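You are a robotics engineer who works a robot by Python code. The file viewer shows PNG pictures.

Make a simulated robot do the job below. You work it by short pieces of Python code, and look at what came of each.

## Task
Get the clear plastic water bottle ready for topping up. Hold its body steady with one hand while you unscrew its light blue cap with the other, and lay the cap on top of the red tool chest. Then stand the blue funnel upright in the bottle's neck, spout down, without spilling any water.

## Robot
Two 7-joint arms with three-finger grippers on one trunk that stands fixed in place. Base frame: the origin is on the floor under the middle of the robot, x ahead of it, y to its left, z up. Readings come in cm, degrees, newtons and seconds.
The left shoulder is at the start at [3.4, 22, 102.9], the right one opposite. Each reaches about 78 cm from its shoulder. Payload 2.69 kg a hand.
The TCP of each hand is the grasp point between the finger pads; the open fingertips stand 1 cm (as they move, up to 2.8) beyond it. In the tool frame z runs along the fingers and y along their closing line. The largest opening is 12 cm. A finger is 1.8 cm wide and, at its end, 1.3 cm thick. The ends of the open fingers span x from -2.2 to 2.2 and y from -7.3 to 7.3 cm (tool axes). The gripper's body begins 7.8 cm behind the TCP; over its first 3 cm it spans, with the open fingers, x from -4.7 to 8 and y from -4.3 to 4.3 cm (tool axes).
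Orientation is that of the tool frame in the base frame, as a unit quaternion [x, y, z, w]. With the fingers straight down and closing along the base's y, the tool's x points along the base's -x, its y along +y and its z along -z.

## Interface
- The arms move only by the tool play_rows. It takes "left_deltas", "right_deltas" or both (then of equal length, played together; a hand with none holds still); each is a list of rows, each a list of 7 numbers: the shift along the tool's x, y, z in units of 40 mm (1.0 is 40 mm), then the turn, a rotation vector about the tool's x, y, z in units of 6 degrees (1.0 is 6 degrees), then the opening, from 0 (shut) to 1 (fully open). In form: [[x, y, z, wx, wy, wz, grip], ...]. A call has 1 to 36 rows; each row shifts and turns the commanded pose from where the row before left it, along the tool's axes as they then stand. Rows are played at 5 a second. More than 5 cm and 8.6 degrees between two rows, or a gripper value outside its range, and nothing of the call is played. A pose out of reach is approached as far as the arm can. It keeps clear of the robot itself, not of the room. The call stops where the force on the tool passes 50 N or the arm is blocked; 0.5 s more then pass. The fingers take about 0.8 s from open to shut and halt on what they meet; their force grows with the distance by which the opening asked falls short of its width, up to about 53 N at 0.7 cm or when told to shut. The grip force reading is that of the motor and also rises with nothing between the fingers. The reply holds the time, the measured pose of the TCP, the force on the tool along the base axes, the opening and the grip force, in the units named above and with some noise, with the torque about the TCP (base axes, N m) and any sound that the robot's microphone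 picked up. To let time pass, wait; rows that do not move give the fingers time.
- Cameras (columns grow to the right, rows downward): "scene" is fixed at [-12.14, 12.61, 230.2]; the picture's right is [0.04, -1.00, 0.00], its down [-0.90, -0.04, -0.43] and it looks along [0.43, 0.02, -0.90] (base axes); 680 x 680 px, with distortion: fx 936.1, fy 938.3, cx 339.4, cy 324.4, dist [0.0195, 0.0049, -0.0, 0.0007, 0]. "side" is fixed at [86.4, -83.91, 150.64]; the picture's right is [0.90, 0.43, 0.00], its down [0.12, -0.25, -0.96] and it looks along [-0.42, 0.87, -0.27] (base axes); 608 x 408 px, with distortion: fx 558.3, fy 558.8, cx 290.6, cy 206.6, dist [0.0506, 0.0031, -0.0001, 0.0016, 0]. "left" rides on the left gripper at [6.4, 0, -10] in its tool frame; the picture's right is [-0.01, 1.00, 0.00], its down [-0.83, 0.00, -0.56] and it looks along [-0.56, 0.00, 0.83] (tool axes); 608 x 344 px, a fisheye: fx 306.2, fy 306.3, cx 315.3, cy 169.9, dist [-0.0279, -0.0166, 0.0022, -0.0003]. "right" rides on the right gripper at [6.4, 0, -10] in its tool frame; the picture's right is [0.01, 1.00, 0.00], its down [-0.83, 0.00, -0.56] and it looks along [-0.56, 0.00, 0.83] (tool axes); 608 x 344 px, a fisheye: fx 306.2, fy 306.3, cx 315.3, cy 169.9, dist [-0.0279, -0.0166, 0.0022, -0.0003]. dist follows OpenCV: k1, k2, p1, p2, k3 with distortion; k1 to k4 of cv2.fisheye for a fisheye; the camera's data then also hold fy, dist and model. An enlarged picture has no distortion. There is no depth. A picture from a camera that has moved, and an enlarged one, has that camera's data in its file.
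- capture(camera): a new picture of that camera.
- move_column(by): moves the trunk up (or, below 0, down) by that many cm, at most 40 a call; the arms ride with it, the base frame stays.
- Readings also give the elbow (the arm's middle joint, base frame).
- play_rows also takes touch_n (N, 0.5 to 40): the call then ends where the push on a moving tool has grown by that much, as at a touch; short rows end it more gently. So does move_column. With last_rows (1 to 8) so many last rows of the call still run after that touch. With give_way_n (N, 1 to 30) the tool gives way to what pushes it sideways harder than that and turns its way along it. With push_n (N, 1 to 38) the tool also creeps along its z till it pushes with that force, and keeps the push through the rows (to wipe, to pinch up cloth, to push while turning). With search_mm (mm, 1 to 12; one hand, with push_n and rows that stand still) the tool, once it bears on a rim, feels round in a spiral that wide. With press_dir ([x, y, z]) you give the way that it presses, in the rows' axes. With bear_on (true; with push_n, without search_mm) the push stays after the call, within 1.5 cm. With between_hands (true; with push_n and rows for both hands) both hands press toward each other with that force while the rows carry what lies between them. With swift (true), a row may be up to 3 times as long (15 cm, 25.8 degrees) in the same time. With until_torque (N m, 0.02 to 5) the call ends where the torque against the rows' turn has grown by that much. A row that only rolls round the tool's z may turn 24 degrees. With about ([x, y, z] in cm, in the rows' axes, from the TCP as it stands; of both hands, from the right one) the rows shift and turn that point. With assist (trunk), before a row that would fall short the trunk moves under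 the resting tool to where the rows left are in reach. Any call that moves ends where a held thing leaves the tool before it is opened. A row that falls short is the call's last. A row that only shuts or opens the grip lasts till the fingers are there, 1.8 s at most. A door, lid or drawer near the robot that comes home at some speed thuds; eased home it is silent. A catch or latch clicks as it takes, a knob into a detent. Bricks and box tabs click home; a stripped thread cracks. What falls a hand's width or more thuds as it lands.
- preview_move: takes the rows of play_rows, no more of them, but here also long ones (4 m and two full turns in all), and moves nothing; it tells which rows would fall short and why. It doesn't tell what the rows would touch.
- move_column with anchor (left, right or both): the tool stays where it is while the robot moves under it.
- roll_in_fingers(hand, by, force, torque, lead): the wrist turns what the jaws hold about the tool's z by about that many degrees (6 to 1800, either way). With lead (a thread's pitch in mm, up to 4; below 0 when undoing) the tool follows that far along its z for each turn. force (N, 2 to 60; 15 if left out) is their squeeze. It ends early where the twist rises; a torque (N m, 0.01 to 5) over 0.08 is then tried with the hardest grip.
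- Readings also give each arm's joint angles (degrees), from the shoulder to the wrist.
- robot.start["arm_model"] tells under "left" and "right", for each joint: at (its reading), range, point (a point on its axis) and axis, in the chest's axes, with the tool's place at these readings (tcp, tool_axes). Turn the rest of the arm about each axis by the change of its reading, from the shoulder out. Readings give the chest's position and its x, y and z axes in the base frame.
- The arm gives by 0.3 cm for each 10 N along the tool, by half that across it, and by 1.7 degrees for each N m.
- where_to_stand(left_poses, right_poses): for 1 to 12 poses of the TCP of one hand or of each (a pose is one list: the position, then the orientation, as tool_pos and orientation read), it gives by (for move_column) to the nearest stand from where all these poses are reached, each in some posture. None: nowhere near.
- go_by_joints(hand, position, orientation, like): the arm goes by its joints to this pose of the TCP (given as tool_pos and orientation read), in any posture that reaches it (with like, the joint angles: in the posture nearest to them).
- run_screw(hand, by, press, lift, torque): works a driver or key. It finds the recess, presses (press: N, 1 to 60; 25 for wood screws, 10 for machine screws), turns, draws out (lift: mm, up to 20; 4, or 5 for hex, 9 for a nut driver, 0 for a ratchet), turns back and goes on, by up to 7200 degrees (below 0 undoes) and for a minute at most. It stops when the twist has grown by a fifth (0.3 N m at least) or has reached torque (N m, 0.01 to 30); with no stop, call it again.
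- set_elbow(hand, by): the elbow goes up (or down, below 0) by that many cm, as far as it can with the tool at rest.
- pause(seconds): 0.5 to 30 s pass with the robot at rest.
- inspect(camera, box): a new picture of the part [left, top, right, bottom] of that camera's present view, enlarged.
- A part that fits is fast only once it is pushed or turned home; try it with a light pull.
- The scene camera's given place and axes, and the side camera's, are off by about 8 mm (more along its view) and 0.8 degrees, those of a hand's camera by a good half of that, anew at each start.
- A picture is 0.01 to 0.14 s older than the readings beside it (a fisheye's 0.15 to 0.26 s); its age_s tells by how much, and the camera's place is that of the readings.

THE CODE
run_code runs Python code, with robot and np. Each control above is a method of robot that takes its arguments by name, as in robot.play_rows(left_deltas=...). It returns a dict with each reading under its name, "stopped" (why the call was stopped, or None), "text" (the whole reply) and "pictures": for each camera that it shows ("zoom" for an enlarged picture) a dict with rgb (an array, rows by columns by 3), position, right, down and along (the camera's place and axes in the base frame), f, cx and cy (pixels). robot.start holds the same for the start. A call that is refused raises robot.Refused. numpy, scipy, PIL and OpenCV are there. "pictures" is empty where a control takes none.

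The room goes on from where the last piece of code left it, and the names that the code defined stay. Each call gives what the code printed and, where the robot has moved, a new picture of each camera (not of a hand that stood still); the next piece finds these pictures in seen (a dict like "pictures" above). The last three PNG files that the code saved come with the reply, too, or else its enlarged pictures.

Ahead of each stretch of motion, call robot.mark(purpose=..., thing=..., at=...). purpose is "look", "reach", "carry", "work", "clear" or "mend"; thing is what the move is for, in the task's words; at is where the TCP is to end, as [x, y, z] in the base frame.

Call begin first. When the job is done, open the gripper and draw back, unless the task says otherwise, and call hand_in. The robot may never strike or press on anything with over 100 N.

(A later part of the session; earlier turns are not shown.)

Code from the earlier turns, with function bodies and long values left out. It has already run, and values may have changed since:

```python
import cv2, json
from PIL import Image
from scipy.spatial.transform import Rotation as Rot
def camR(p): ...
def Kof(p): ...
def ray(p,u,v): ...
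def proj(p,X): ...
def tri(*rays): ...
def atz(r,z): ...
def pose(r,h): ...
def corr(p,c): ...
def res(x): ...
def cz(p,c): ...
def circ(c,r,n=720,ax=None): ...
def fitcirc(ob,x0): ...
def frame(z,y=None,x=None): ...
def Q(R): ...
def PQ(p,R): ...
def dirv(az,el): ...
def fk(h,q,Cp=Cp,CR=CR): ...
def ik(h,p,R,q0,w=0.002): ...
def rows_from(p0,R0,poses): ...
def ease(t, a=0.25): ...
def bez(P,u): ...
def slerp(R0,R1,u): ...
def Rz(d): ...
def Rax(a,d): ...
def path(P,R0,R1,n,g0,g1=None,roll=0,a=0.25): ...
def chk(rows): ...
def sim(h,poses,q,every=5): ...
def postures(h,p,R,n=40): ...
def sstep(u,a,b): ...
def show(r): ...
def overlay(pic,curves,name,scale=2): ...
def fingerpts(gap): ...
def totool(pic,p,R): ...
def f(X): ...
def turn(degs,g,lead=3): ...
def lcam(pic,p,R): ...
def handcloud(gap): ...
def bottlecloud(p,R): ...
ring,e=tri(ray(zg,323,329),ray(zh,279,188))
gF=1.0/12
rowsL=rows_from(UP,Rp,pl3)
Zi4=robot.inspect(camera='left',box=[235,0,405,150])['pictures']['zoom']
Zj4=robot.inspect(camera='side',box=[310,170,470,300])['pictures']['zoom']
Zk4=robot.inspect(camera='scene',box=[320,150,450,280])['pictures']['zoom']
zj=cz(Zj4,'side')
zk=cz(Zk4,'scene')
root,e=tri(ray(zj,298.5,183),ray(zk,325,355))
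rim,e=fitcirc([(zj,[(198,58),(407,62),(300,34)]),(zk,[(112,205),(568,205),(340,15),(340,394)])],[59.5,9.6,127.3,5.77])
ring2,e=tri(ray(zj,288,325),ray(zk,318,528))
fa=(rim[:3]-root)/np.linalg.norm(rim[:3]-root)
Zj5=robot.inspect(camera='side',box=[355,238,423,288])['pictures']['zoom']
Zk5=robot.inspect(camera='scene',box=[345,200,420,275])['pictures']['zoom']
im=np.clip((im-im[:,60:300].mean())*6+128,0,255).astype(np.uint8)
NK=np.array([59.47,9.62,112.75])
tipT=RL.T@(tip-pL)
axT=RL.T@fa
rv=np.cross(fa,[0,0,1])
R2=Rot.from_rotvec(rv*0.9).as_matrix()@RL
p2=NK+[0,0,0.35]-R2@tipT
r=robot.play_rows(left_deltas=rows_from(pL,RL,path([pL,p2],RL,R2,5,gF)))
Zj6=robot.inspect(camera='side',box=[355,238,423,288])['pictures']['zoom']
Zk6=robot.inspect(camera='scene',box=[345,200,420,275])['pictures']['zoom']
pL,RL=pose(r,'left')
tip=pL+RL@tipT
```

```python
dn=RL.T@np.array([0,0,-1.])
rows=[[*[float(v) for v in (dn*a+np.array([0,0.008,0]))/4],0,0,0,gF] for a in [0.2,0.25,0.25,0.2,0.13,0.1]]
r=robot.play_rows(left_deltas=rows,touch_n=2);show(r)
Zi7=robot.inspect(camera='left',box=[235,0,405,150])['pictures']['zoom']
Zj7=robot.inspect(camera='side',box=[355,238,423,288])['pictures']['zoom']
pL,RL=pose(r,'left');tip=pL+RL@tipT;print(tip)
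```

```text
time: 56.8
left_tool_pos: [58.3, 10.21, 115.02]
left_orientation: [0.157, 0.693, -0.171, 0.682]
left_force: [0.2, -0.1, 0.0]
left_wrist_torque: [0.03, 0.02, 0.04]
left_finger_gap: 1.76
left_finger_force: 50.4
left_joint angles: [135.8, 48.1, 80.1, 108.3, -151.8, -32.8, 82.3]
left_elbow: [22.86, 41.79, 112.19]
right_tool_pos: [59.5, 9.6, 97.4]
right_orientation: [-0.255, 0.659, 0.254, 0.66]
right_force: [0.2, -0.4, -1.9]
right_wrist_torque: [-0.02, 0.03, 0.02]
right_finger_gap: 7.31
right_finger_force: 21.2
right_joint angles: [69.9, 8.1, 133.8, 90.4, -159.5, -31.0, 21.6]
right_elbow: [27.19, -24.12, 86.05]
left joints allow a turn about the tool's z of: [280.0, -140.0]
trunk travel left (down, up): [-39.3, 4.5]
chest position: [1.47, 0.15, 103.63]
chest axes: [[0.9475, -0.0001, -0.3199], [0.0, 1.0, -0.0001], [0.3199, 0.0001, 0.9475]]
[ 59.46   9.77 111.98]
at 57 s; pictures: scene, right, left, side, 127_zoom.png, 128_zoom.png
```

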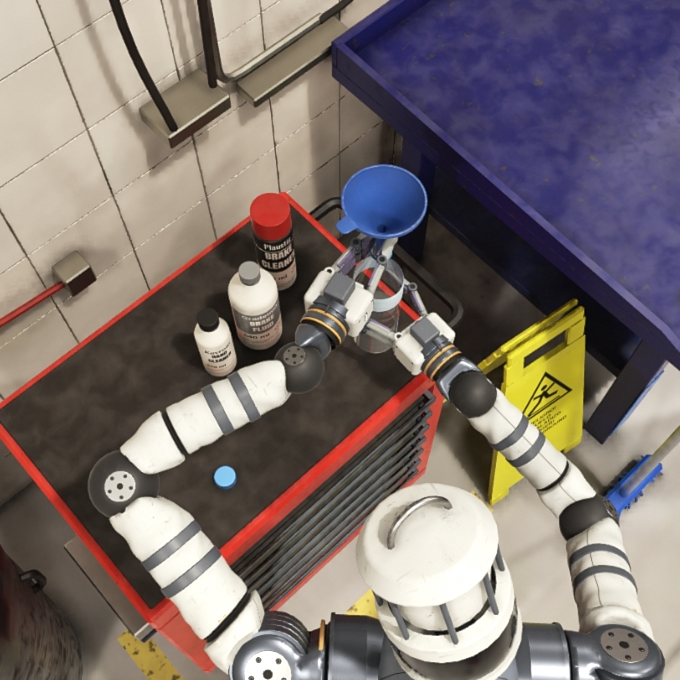

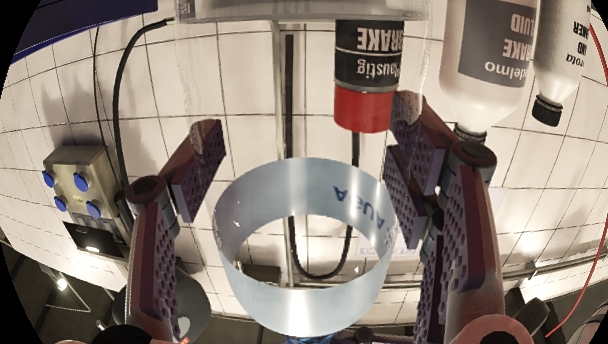

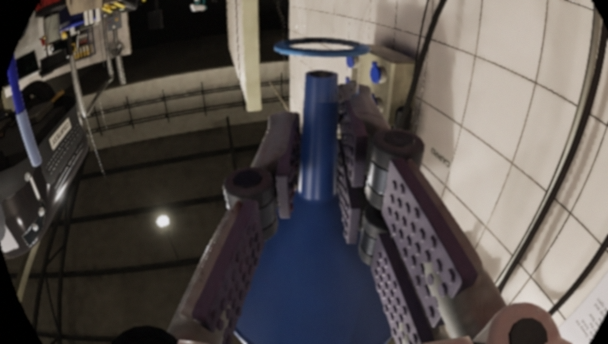

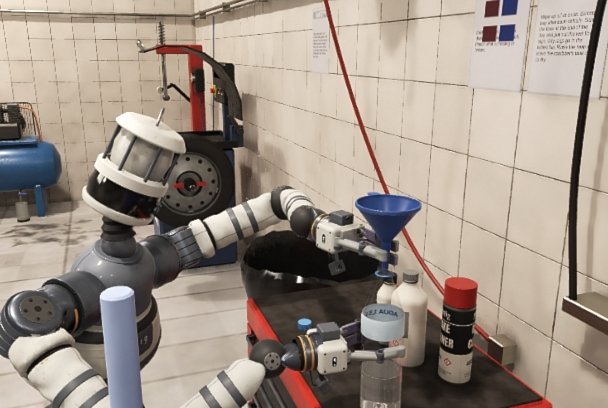

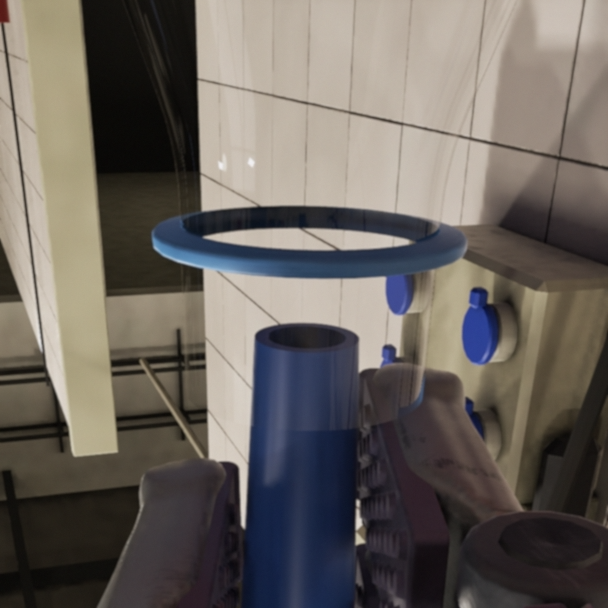

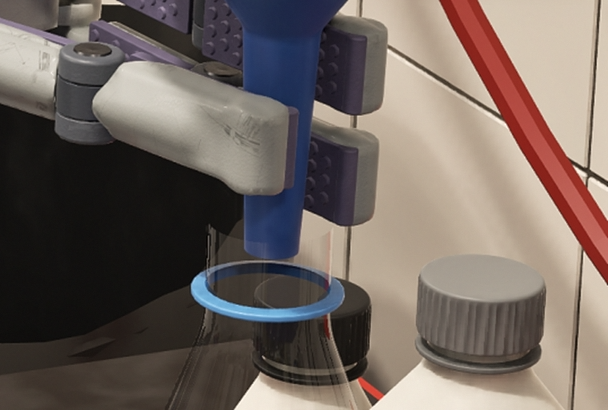

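```python
gaps=[2.1,2.5,2.9,3.3,3.75,4.2];dy=[0,0.08,0.17,0.15,0.05,0]
rows=[[0,y/4,0,0,0,0,g/12] for g,y in zip(gaps,dy)]
r=robot.play_rows(left_deltas=rows);show(r)
Zj8=robot.inspect(camera='side',box=[310,185,470,305])['pictures']['zoom']
Zk8=robot.inspect(camera='scene',box=[320,160,450,290])['pictures']['zoom']
```

```text
time: 58.7
left_tool_pos: [58.55, 10.64, 115.19]
left_orientation: [0.158, 0.694, -0.172, 0.681]
left_force: [-0.1, -1.3, 0.1]
left_wrist_torque: [0.01, -0.05, -0.01]
left_finger_gap: 4.23
left_finger_force: 0.1
left_joint angles: [136.1, 48.3, 79.7, 107.5, -150.9, -31.8, 81.6]
left_elbow: [22.71, 42.11, 112.47]
right_tool_pos: [59.51, 9.58, 97.4]
right_orientation: [-0.256, 0.659, 0.254, 0.66]
right_force: [0.1, -1.2, -1.7]
right_wrist_torque: [-0.06, 0.0, 0.03]
right_finger_gap: 7.31
right_finger_force: 21.3
right_joint angles: [70.0, 8.2, 133.7, 90.5, -159.5, -31.1, 21.5]
right_elbow: [27.38, -24.06, 86.34]
left joints allow a turn about the tool's z of: [280.0, -140.0]
trunk travel left (down, up): [-39.3, 4.5]
chest position: [1.47, 0.14, 103.63]
chest axes: [[0.9475, 0.0, -0.3199], [0.0, 1.0, 0.0], [0.3199, 0.0, 0.9475]]
at 59 s; pictures: scene, right, left, side, 131_zoom.png, 132_zoom.png
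```

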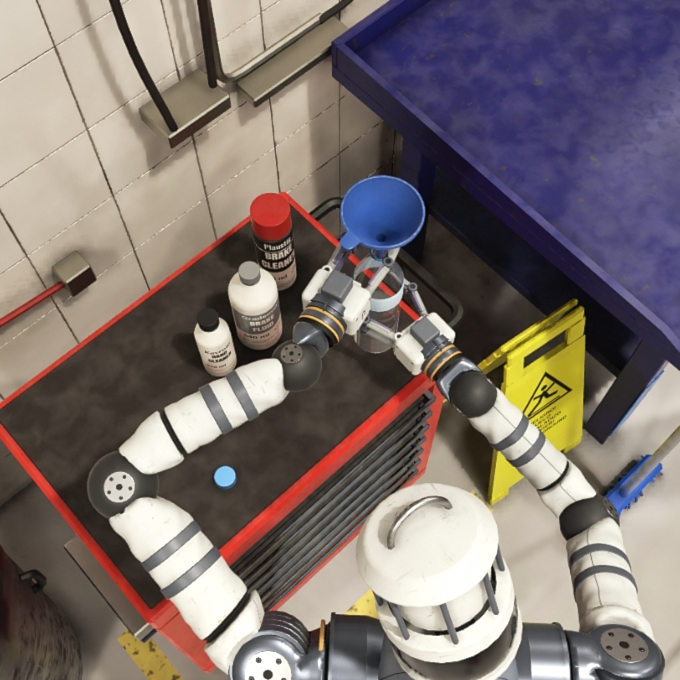

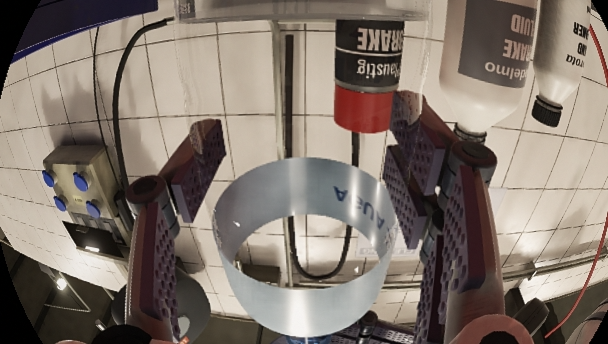

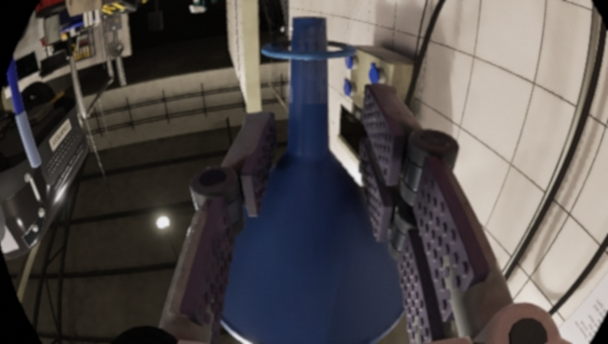

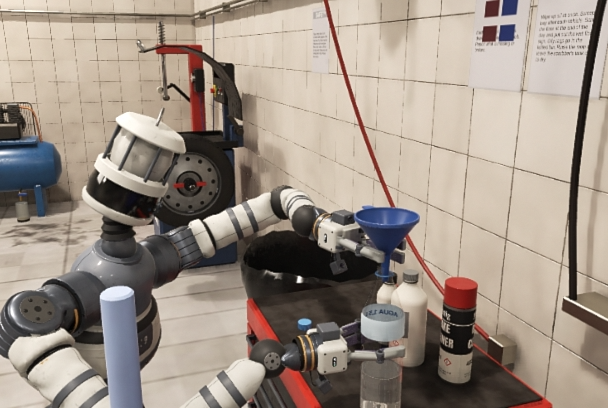

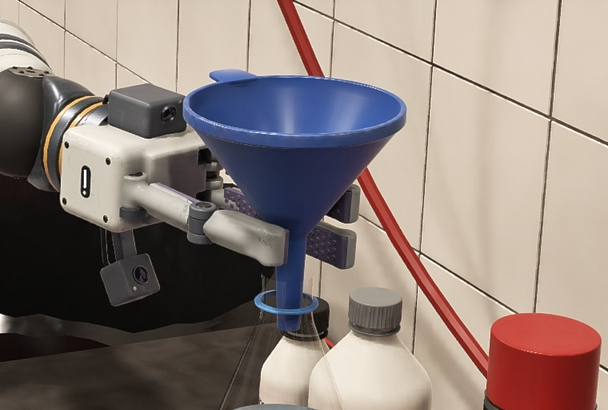

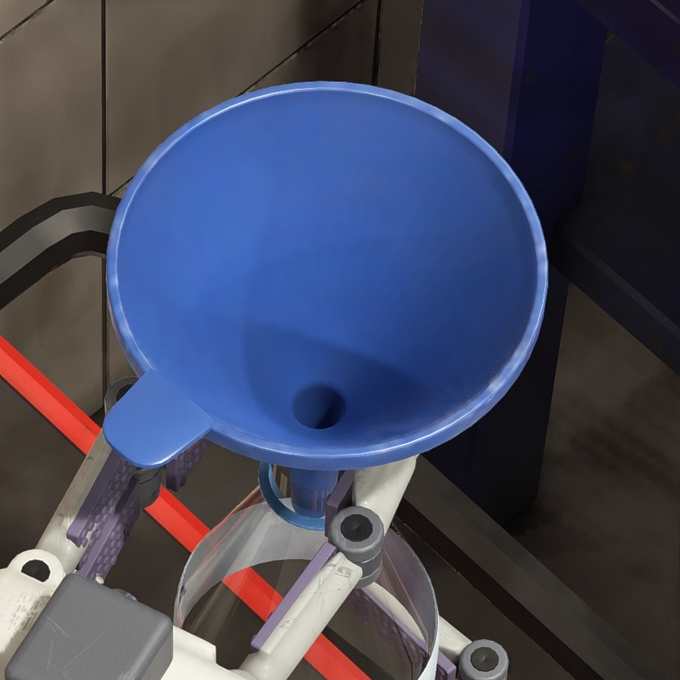

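```python
def tipz(g): return float(np.interp(g,[0,3,4.2,5.15,6.55,8,9.5,12],[2.8,2.78,2.73,2.65,2.46,2.18,1.8,1.0]))
gaps=[4.65,5.1,5.55,6.0,6.45,6.9,7.3,7.7,8.1,8.5,9.0,9.6]
prev=[4.2,4.2]+gaps
rows=[[0,0,(tipz(min(prev[i],8.1))-tipz(min(prev[i+1],8.1)))/4,0,0,0,g/12] for i,g in enumerate(gaps)]
print(np.array(rows)[:,2].sum()*4)
r=robot.play_rows(left_deltas=rows);show(r)
Zj9=robot.inspect(camera='side',box=[310,195,470,315])['pictures']['zoom']
Zk9=robot.inspect(camera='scene',box=[320,170,450,300])['pictures']['zoom']
```

```text
0.575333333333333
time: 62.7
left_tool_pos: [59.05, 10.36, 115.03]
left_orientation: [0.158, 0.692, -0.172, 0.683]
left_force: [-0.3, 0.0, 0.0]
left_mean force: [-0.24, 0.08, 0.16]
left_wrist_torque: [0.01, 0.02, 0.0]
left_finger_gap: 9.65
left_finger_force: 0.0
left_joint angles: [135.2, 47.4, 80.1, 106.5, -152.0, -31.6, 81.9]
left_elbow: [22.98, 41.63, 112.19]
right_tool_pos: [59.5, 9.58, 97.4]
right_orientation: [-0.255, 0.659, 0.253, 0.661]
right_force: [0.1, -0.6, -2.0]
right_mean force: [0.02, -0.43, -2.39]
right_wrist_torque: [-0.06, 0.02, 0.01]
right_finger_gap: 7.31
right_finger_force: 21.5
right_joint angles: [69.9, 8.2, 133.8, 90.5, -159.5, -31.1, 21.6]
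right_elbow: [27.38, -24.06, 86.34]
left joints allow a turn about the tool's z of: [280.0, -140.0]
trunk travel left (down, up): [-39.3, 4.5]
chest position: [1.46, 0.14, 103.63]
chest axes: [[0.9475, 0.0, -0.3199], [0.0, 1.0, 0.0], [0.3199, 0.0, 0.9475]]
at 63 s; pictures: scene, right, left, side, 135_zoom.png, 136_zoom.png
```

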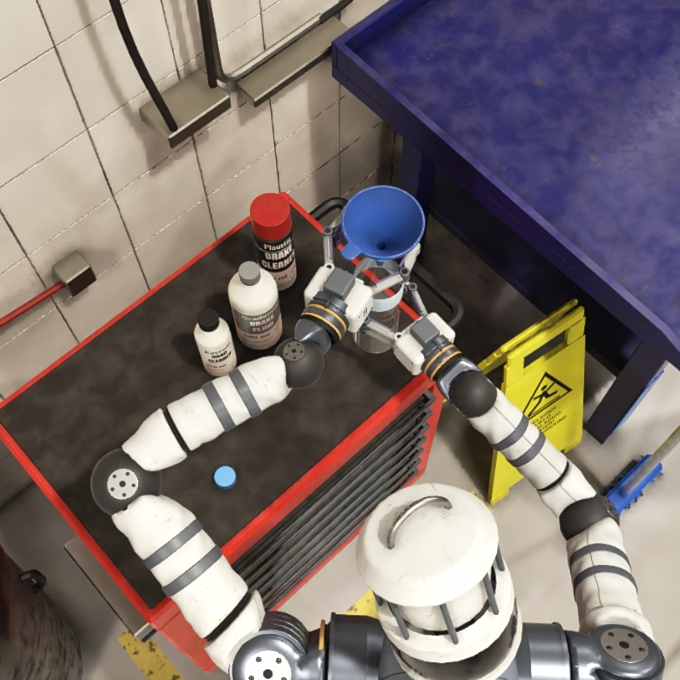

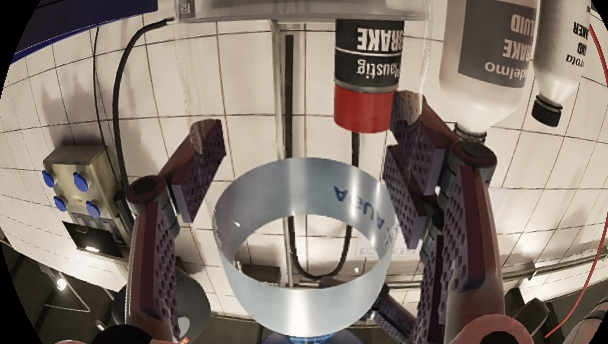

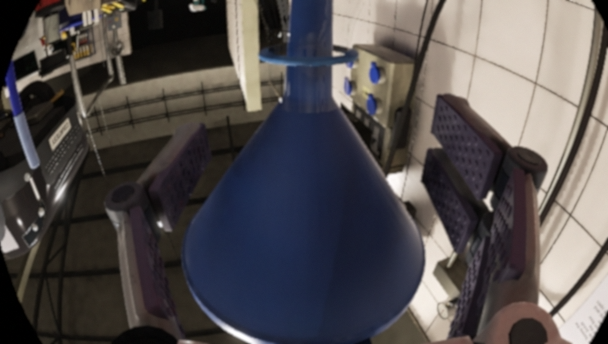

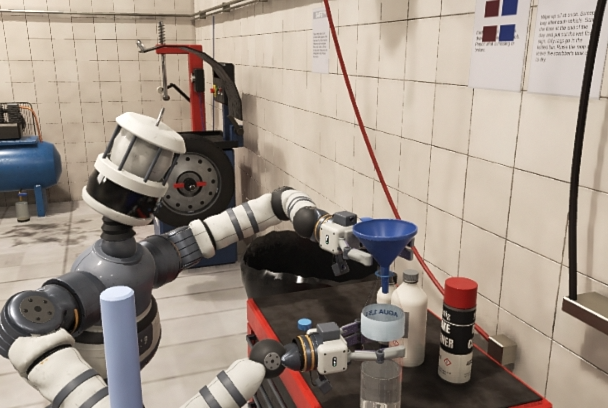

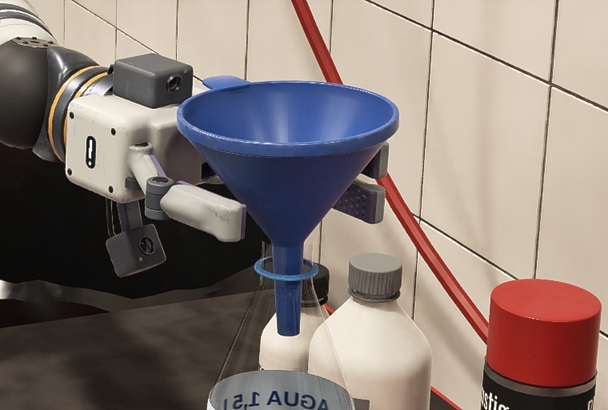

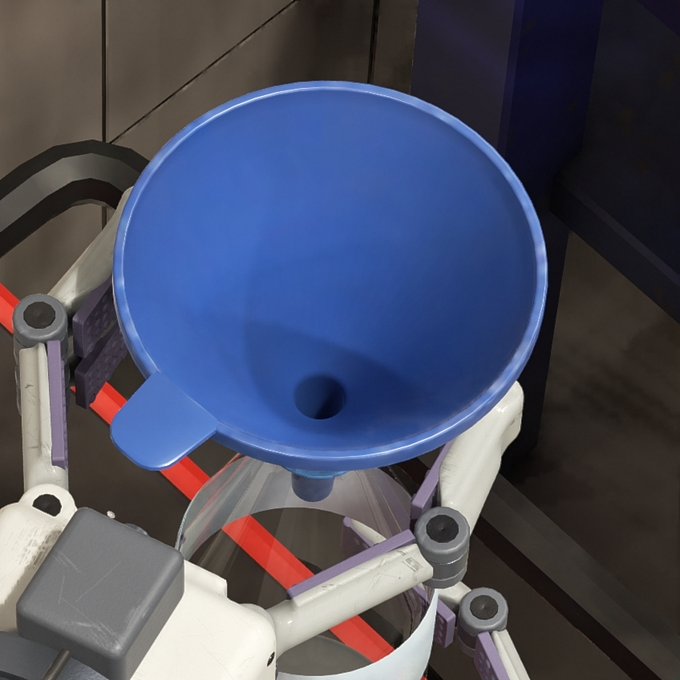

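```python
pL,RL=pose(r,'left');pR,RR=pose(r,'right')
gr=[7.35,7.7,8.05,8.6,9.6,10.8]
rowsR=[[0,0,0,0,0,0,g/12] for g in gr];rowsL=[[0,0,0,0,0,0,9.6/12]]*len(gr)
n=10;st=np.diff([float(ease(i/n,0.3)) for i in range(n+1)])
for i,a in enumerate(st):
    rowsR.append([0,0,float(-13*a/4),0,0,0,1.0]);rowsL.append([0,0,float(-14*a/4),0,0,0,min(1.0,(9.6+0.8*(i+1))/12)])
pv=robot.preview_move(left_deltas=rowsL,right_deltas=rowsR)['text'];print(pv)
if 'every row is in reach' in pv:
    robot.mark(purpose='clear',thing='clear plastic water bottle and blue funnel',at=[float(v) for v in pR-13*RR[:,2]])
    r=robot.play_rows(left_deltas=rowsL,right_deltas=rowsR);show(r)
    Zj10=robot.inspect(camera='side',box=[280,205,490,408])['pictures']['zoom']
    Zj11=robot.inspect(camera='side',box=[310,195,470,315])['pictures']['zoom']
    Zk10=robot.inspect(camera='scene',box=[320,170,450,300])['pictures']['zoom']
```

```text
every row is in reach
time: 67.4
left_tool_pos: [46.44, 16.66, 115.27]
left_orientation: [0.158, 0.692, -0.172, 0.683]
left_force: [0.3, -0.5, -0.6]
left_wrist_torque: [0.01, 0.02, 0.01]
left_finger_gap: 11.98
left_finger_force: 0.0
left_joint angles: [146.5, 72.3, 79.1, 134.4, -140.0, -37.6, 74.1]
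left_elbow: [12.76, 48.86, 109.53]
right_tool_pos: [49.73, 0.72, 97.36]
right_orientation: [-0.254, 0.66, 0.253, 0.66]
right_force: [-0.3, 0.6, 0.5]
right_wrist_torque: [-0.02, 0.02, 0.02]
right_finger_gap: 11.98
right_finger_force: 0.0
right_joint angles: [55.8, 26.5, 140.0, 123.4, -159.2, -41.2, 26.8]
right_elbow: [21.19, -33.4, 82.64]
left joints allow a turn about the tool's z of: [250.0, -110.0]
right joints allow a turn about the tool's z of: [150.0, -210.0]
trunk travel left (down, up): [-39.3, 4.5]
chest position: [1.44, 0.13, 103.63]
chest axes: [[0.9476, 0.0, -0.3196], [0.0, 1.0, 0.0001], [0.3196, -0.0001, 0.9476]]
at 67 s; pictures: scene, right, left, side, 140_zoom.png, 141_zoom.png, 142_zoom.png
```

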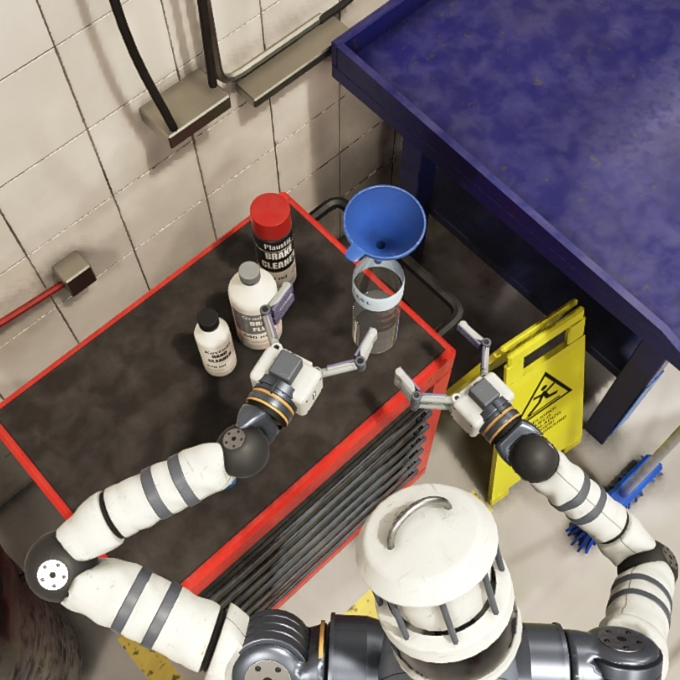

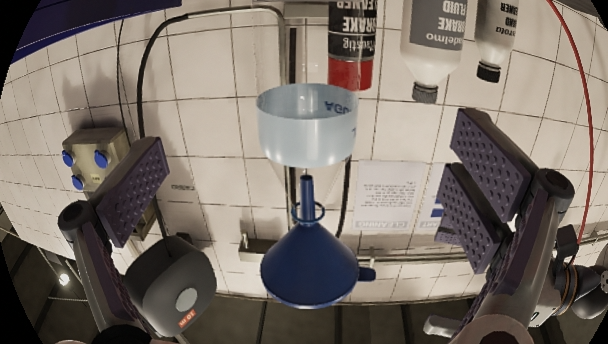

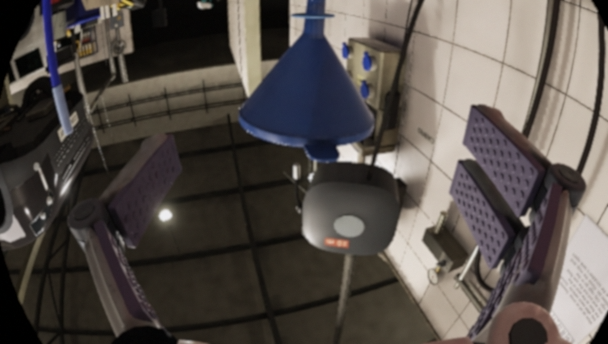

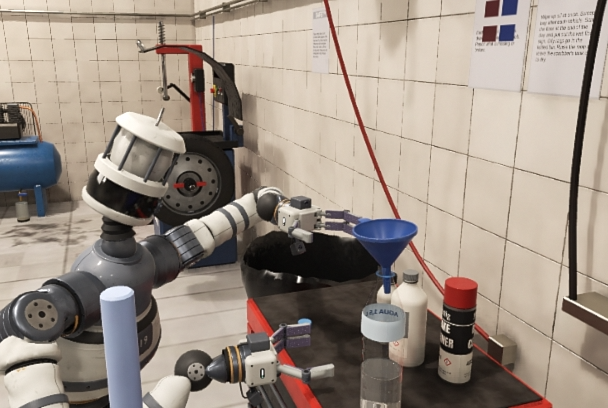

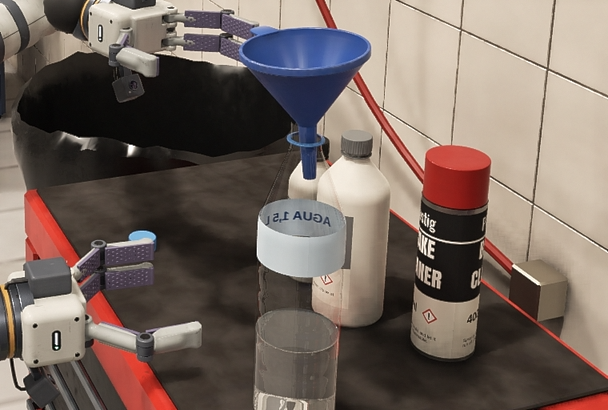

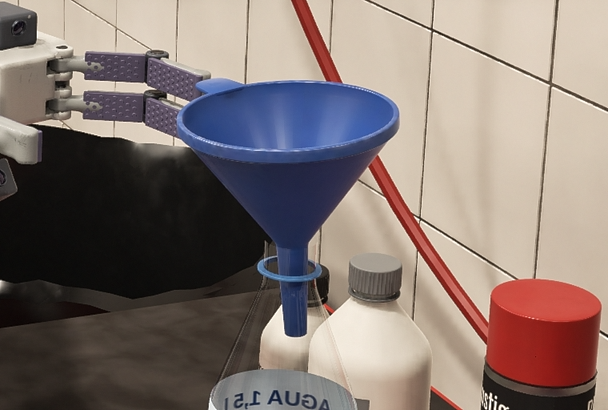

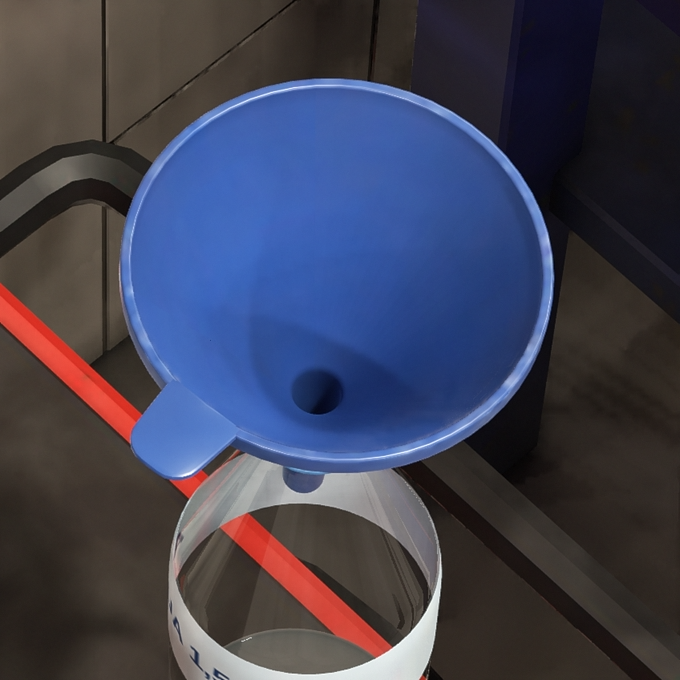

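```python
zj=cz(Zj11,'side');zk=cz(Zk10,'scene')
tipE,e=tri(ray(zj,295.5,333),ray(zk,304,476));print(tipE,e)
rimE,e=tri(ray(zj,288,114),ray(zk,337,266));print(rimE,e)
a=rimE-tipE;print('tilt',np.degrees(np.arccos(a[2]/np.linalg.norm(a))))
r=robot.pause(seconds=2)
Zj12=robot.inspect(camera='side',box=[310,195,470,315])['pictures']['zoom']
Zk11=robot.inspect(camera='scene',box=[320,170,450,300])['pictures']['zoom']
Zj13=robot.inspect(camera='side',box=[290,235,490,408])['pictures']['zoom']
```

```text
[ 60.07   9.89 107.29] [0.0, 0.0]
[ 59.25   9.43 119.77] [0.0, 0.0]
tilt 4.305016430157598
at 69 s; pictures: scene, right, side, 145_zoom.png, 146_zoom.png, 147_zoom.png
```

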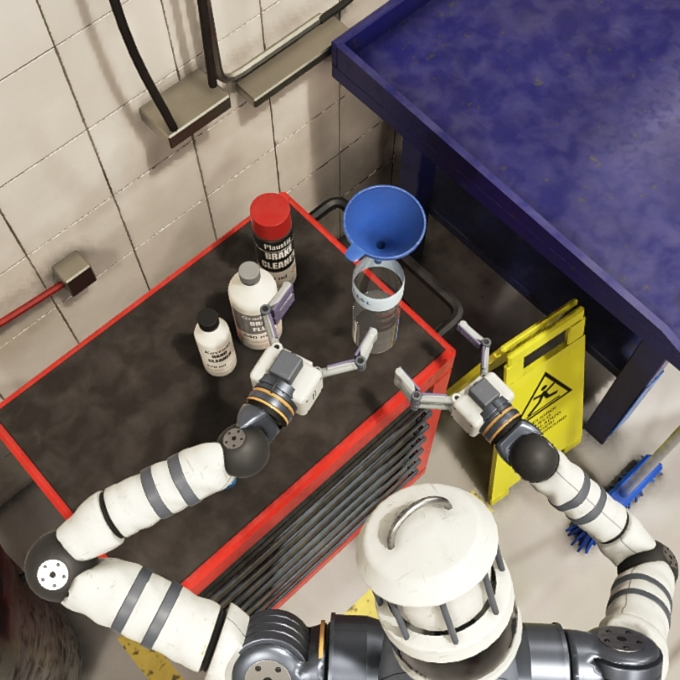

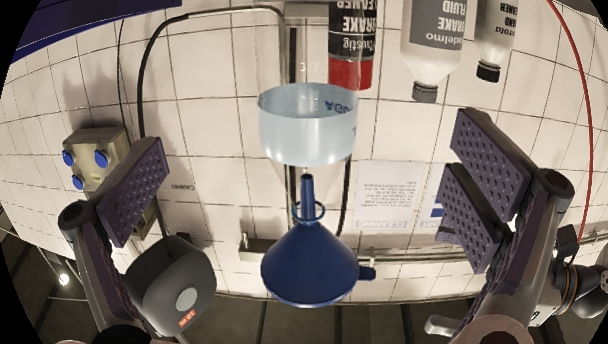

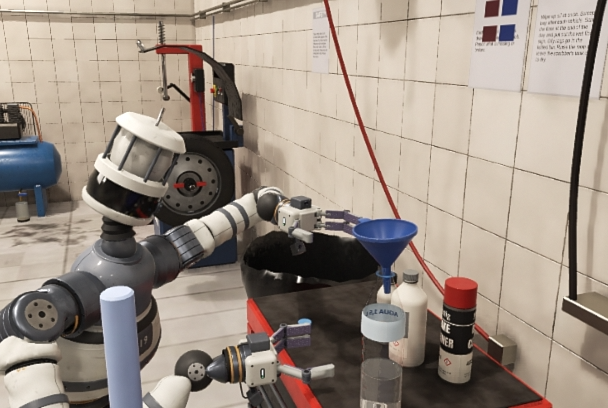

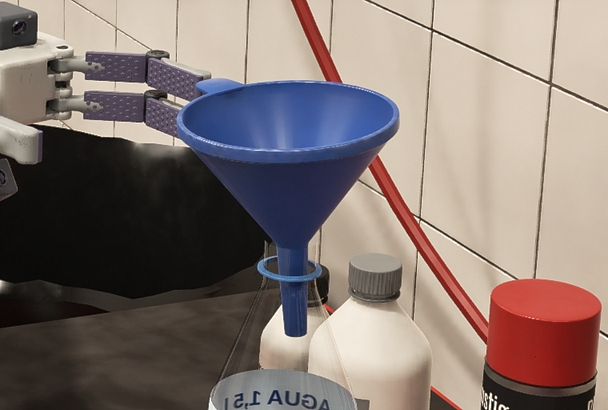

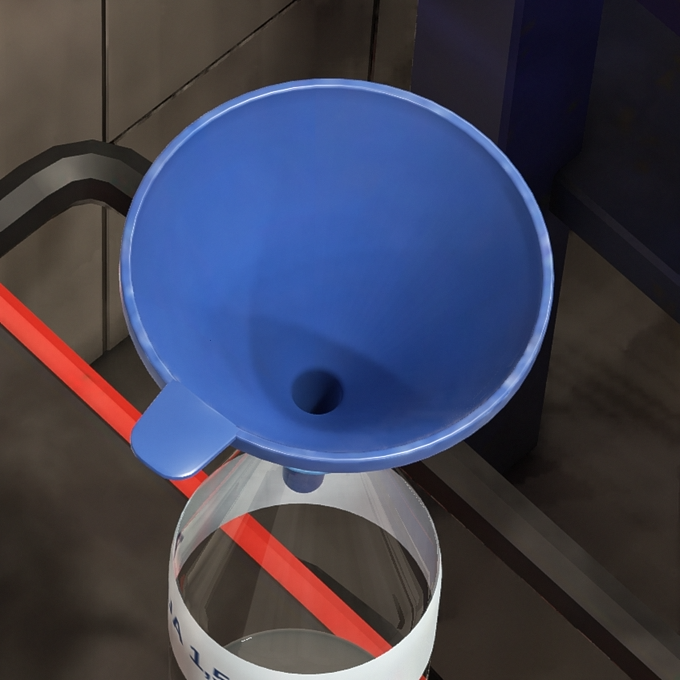

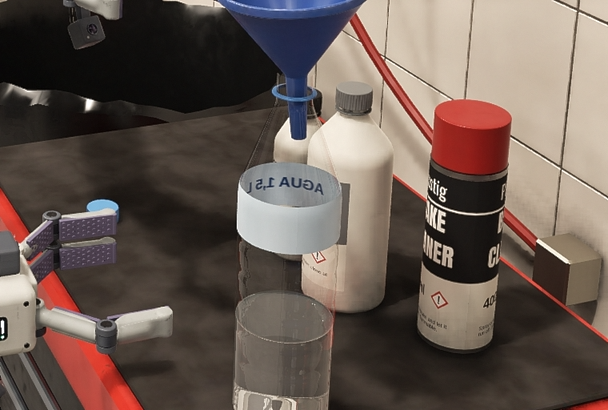

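Request:
hand_in()

```text
Handed in.
```

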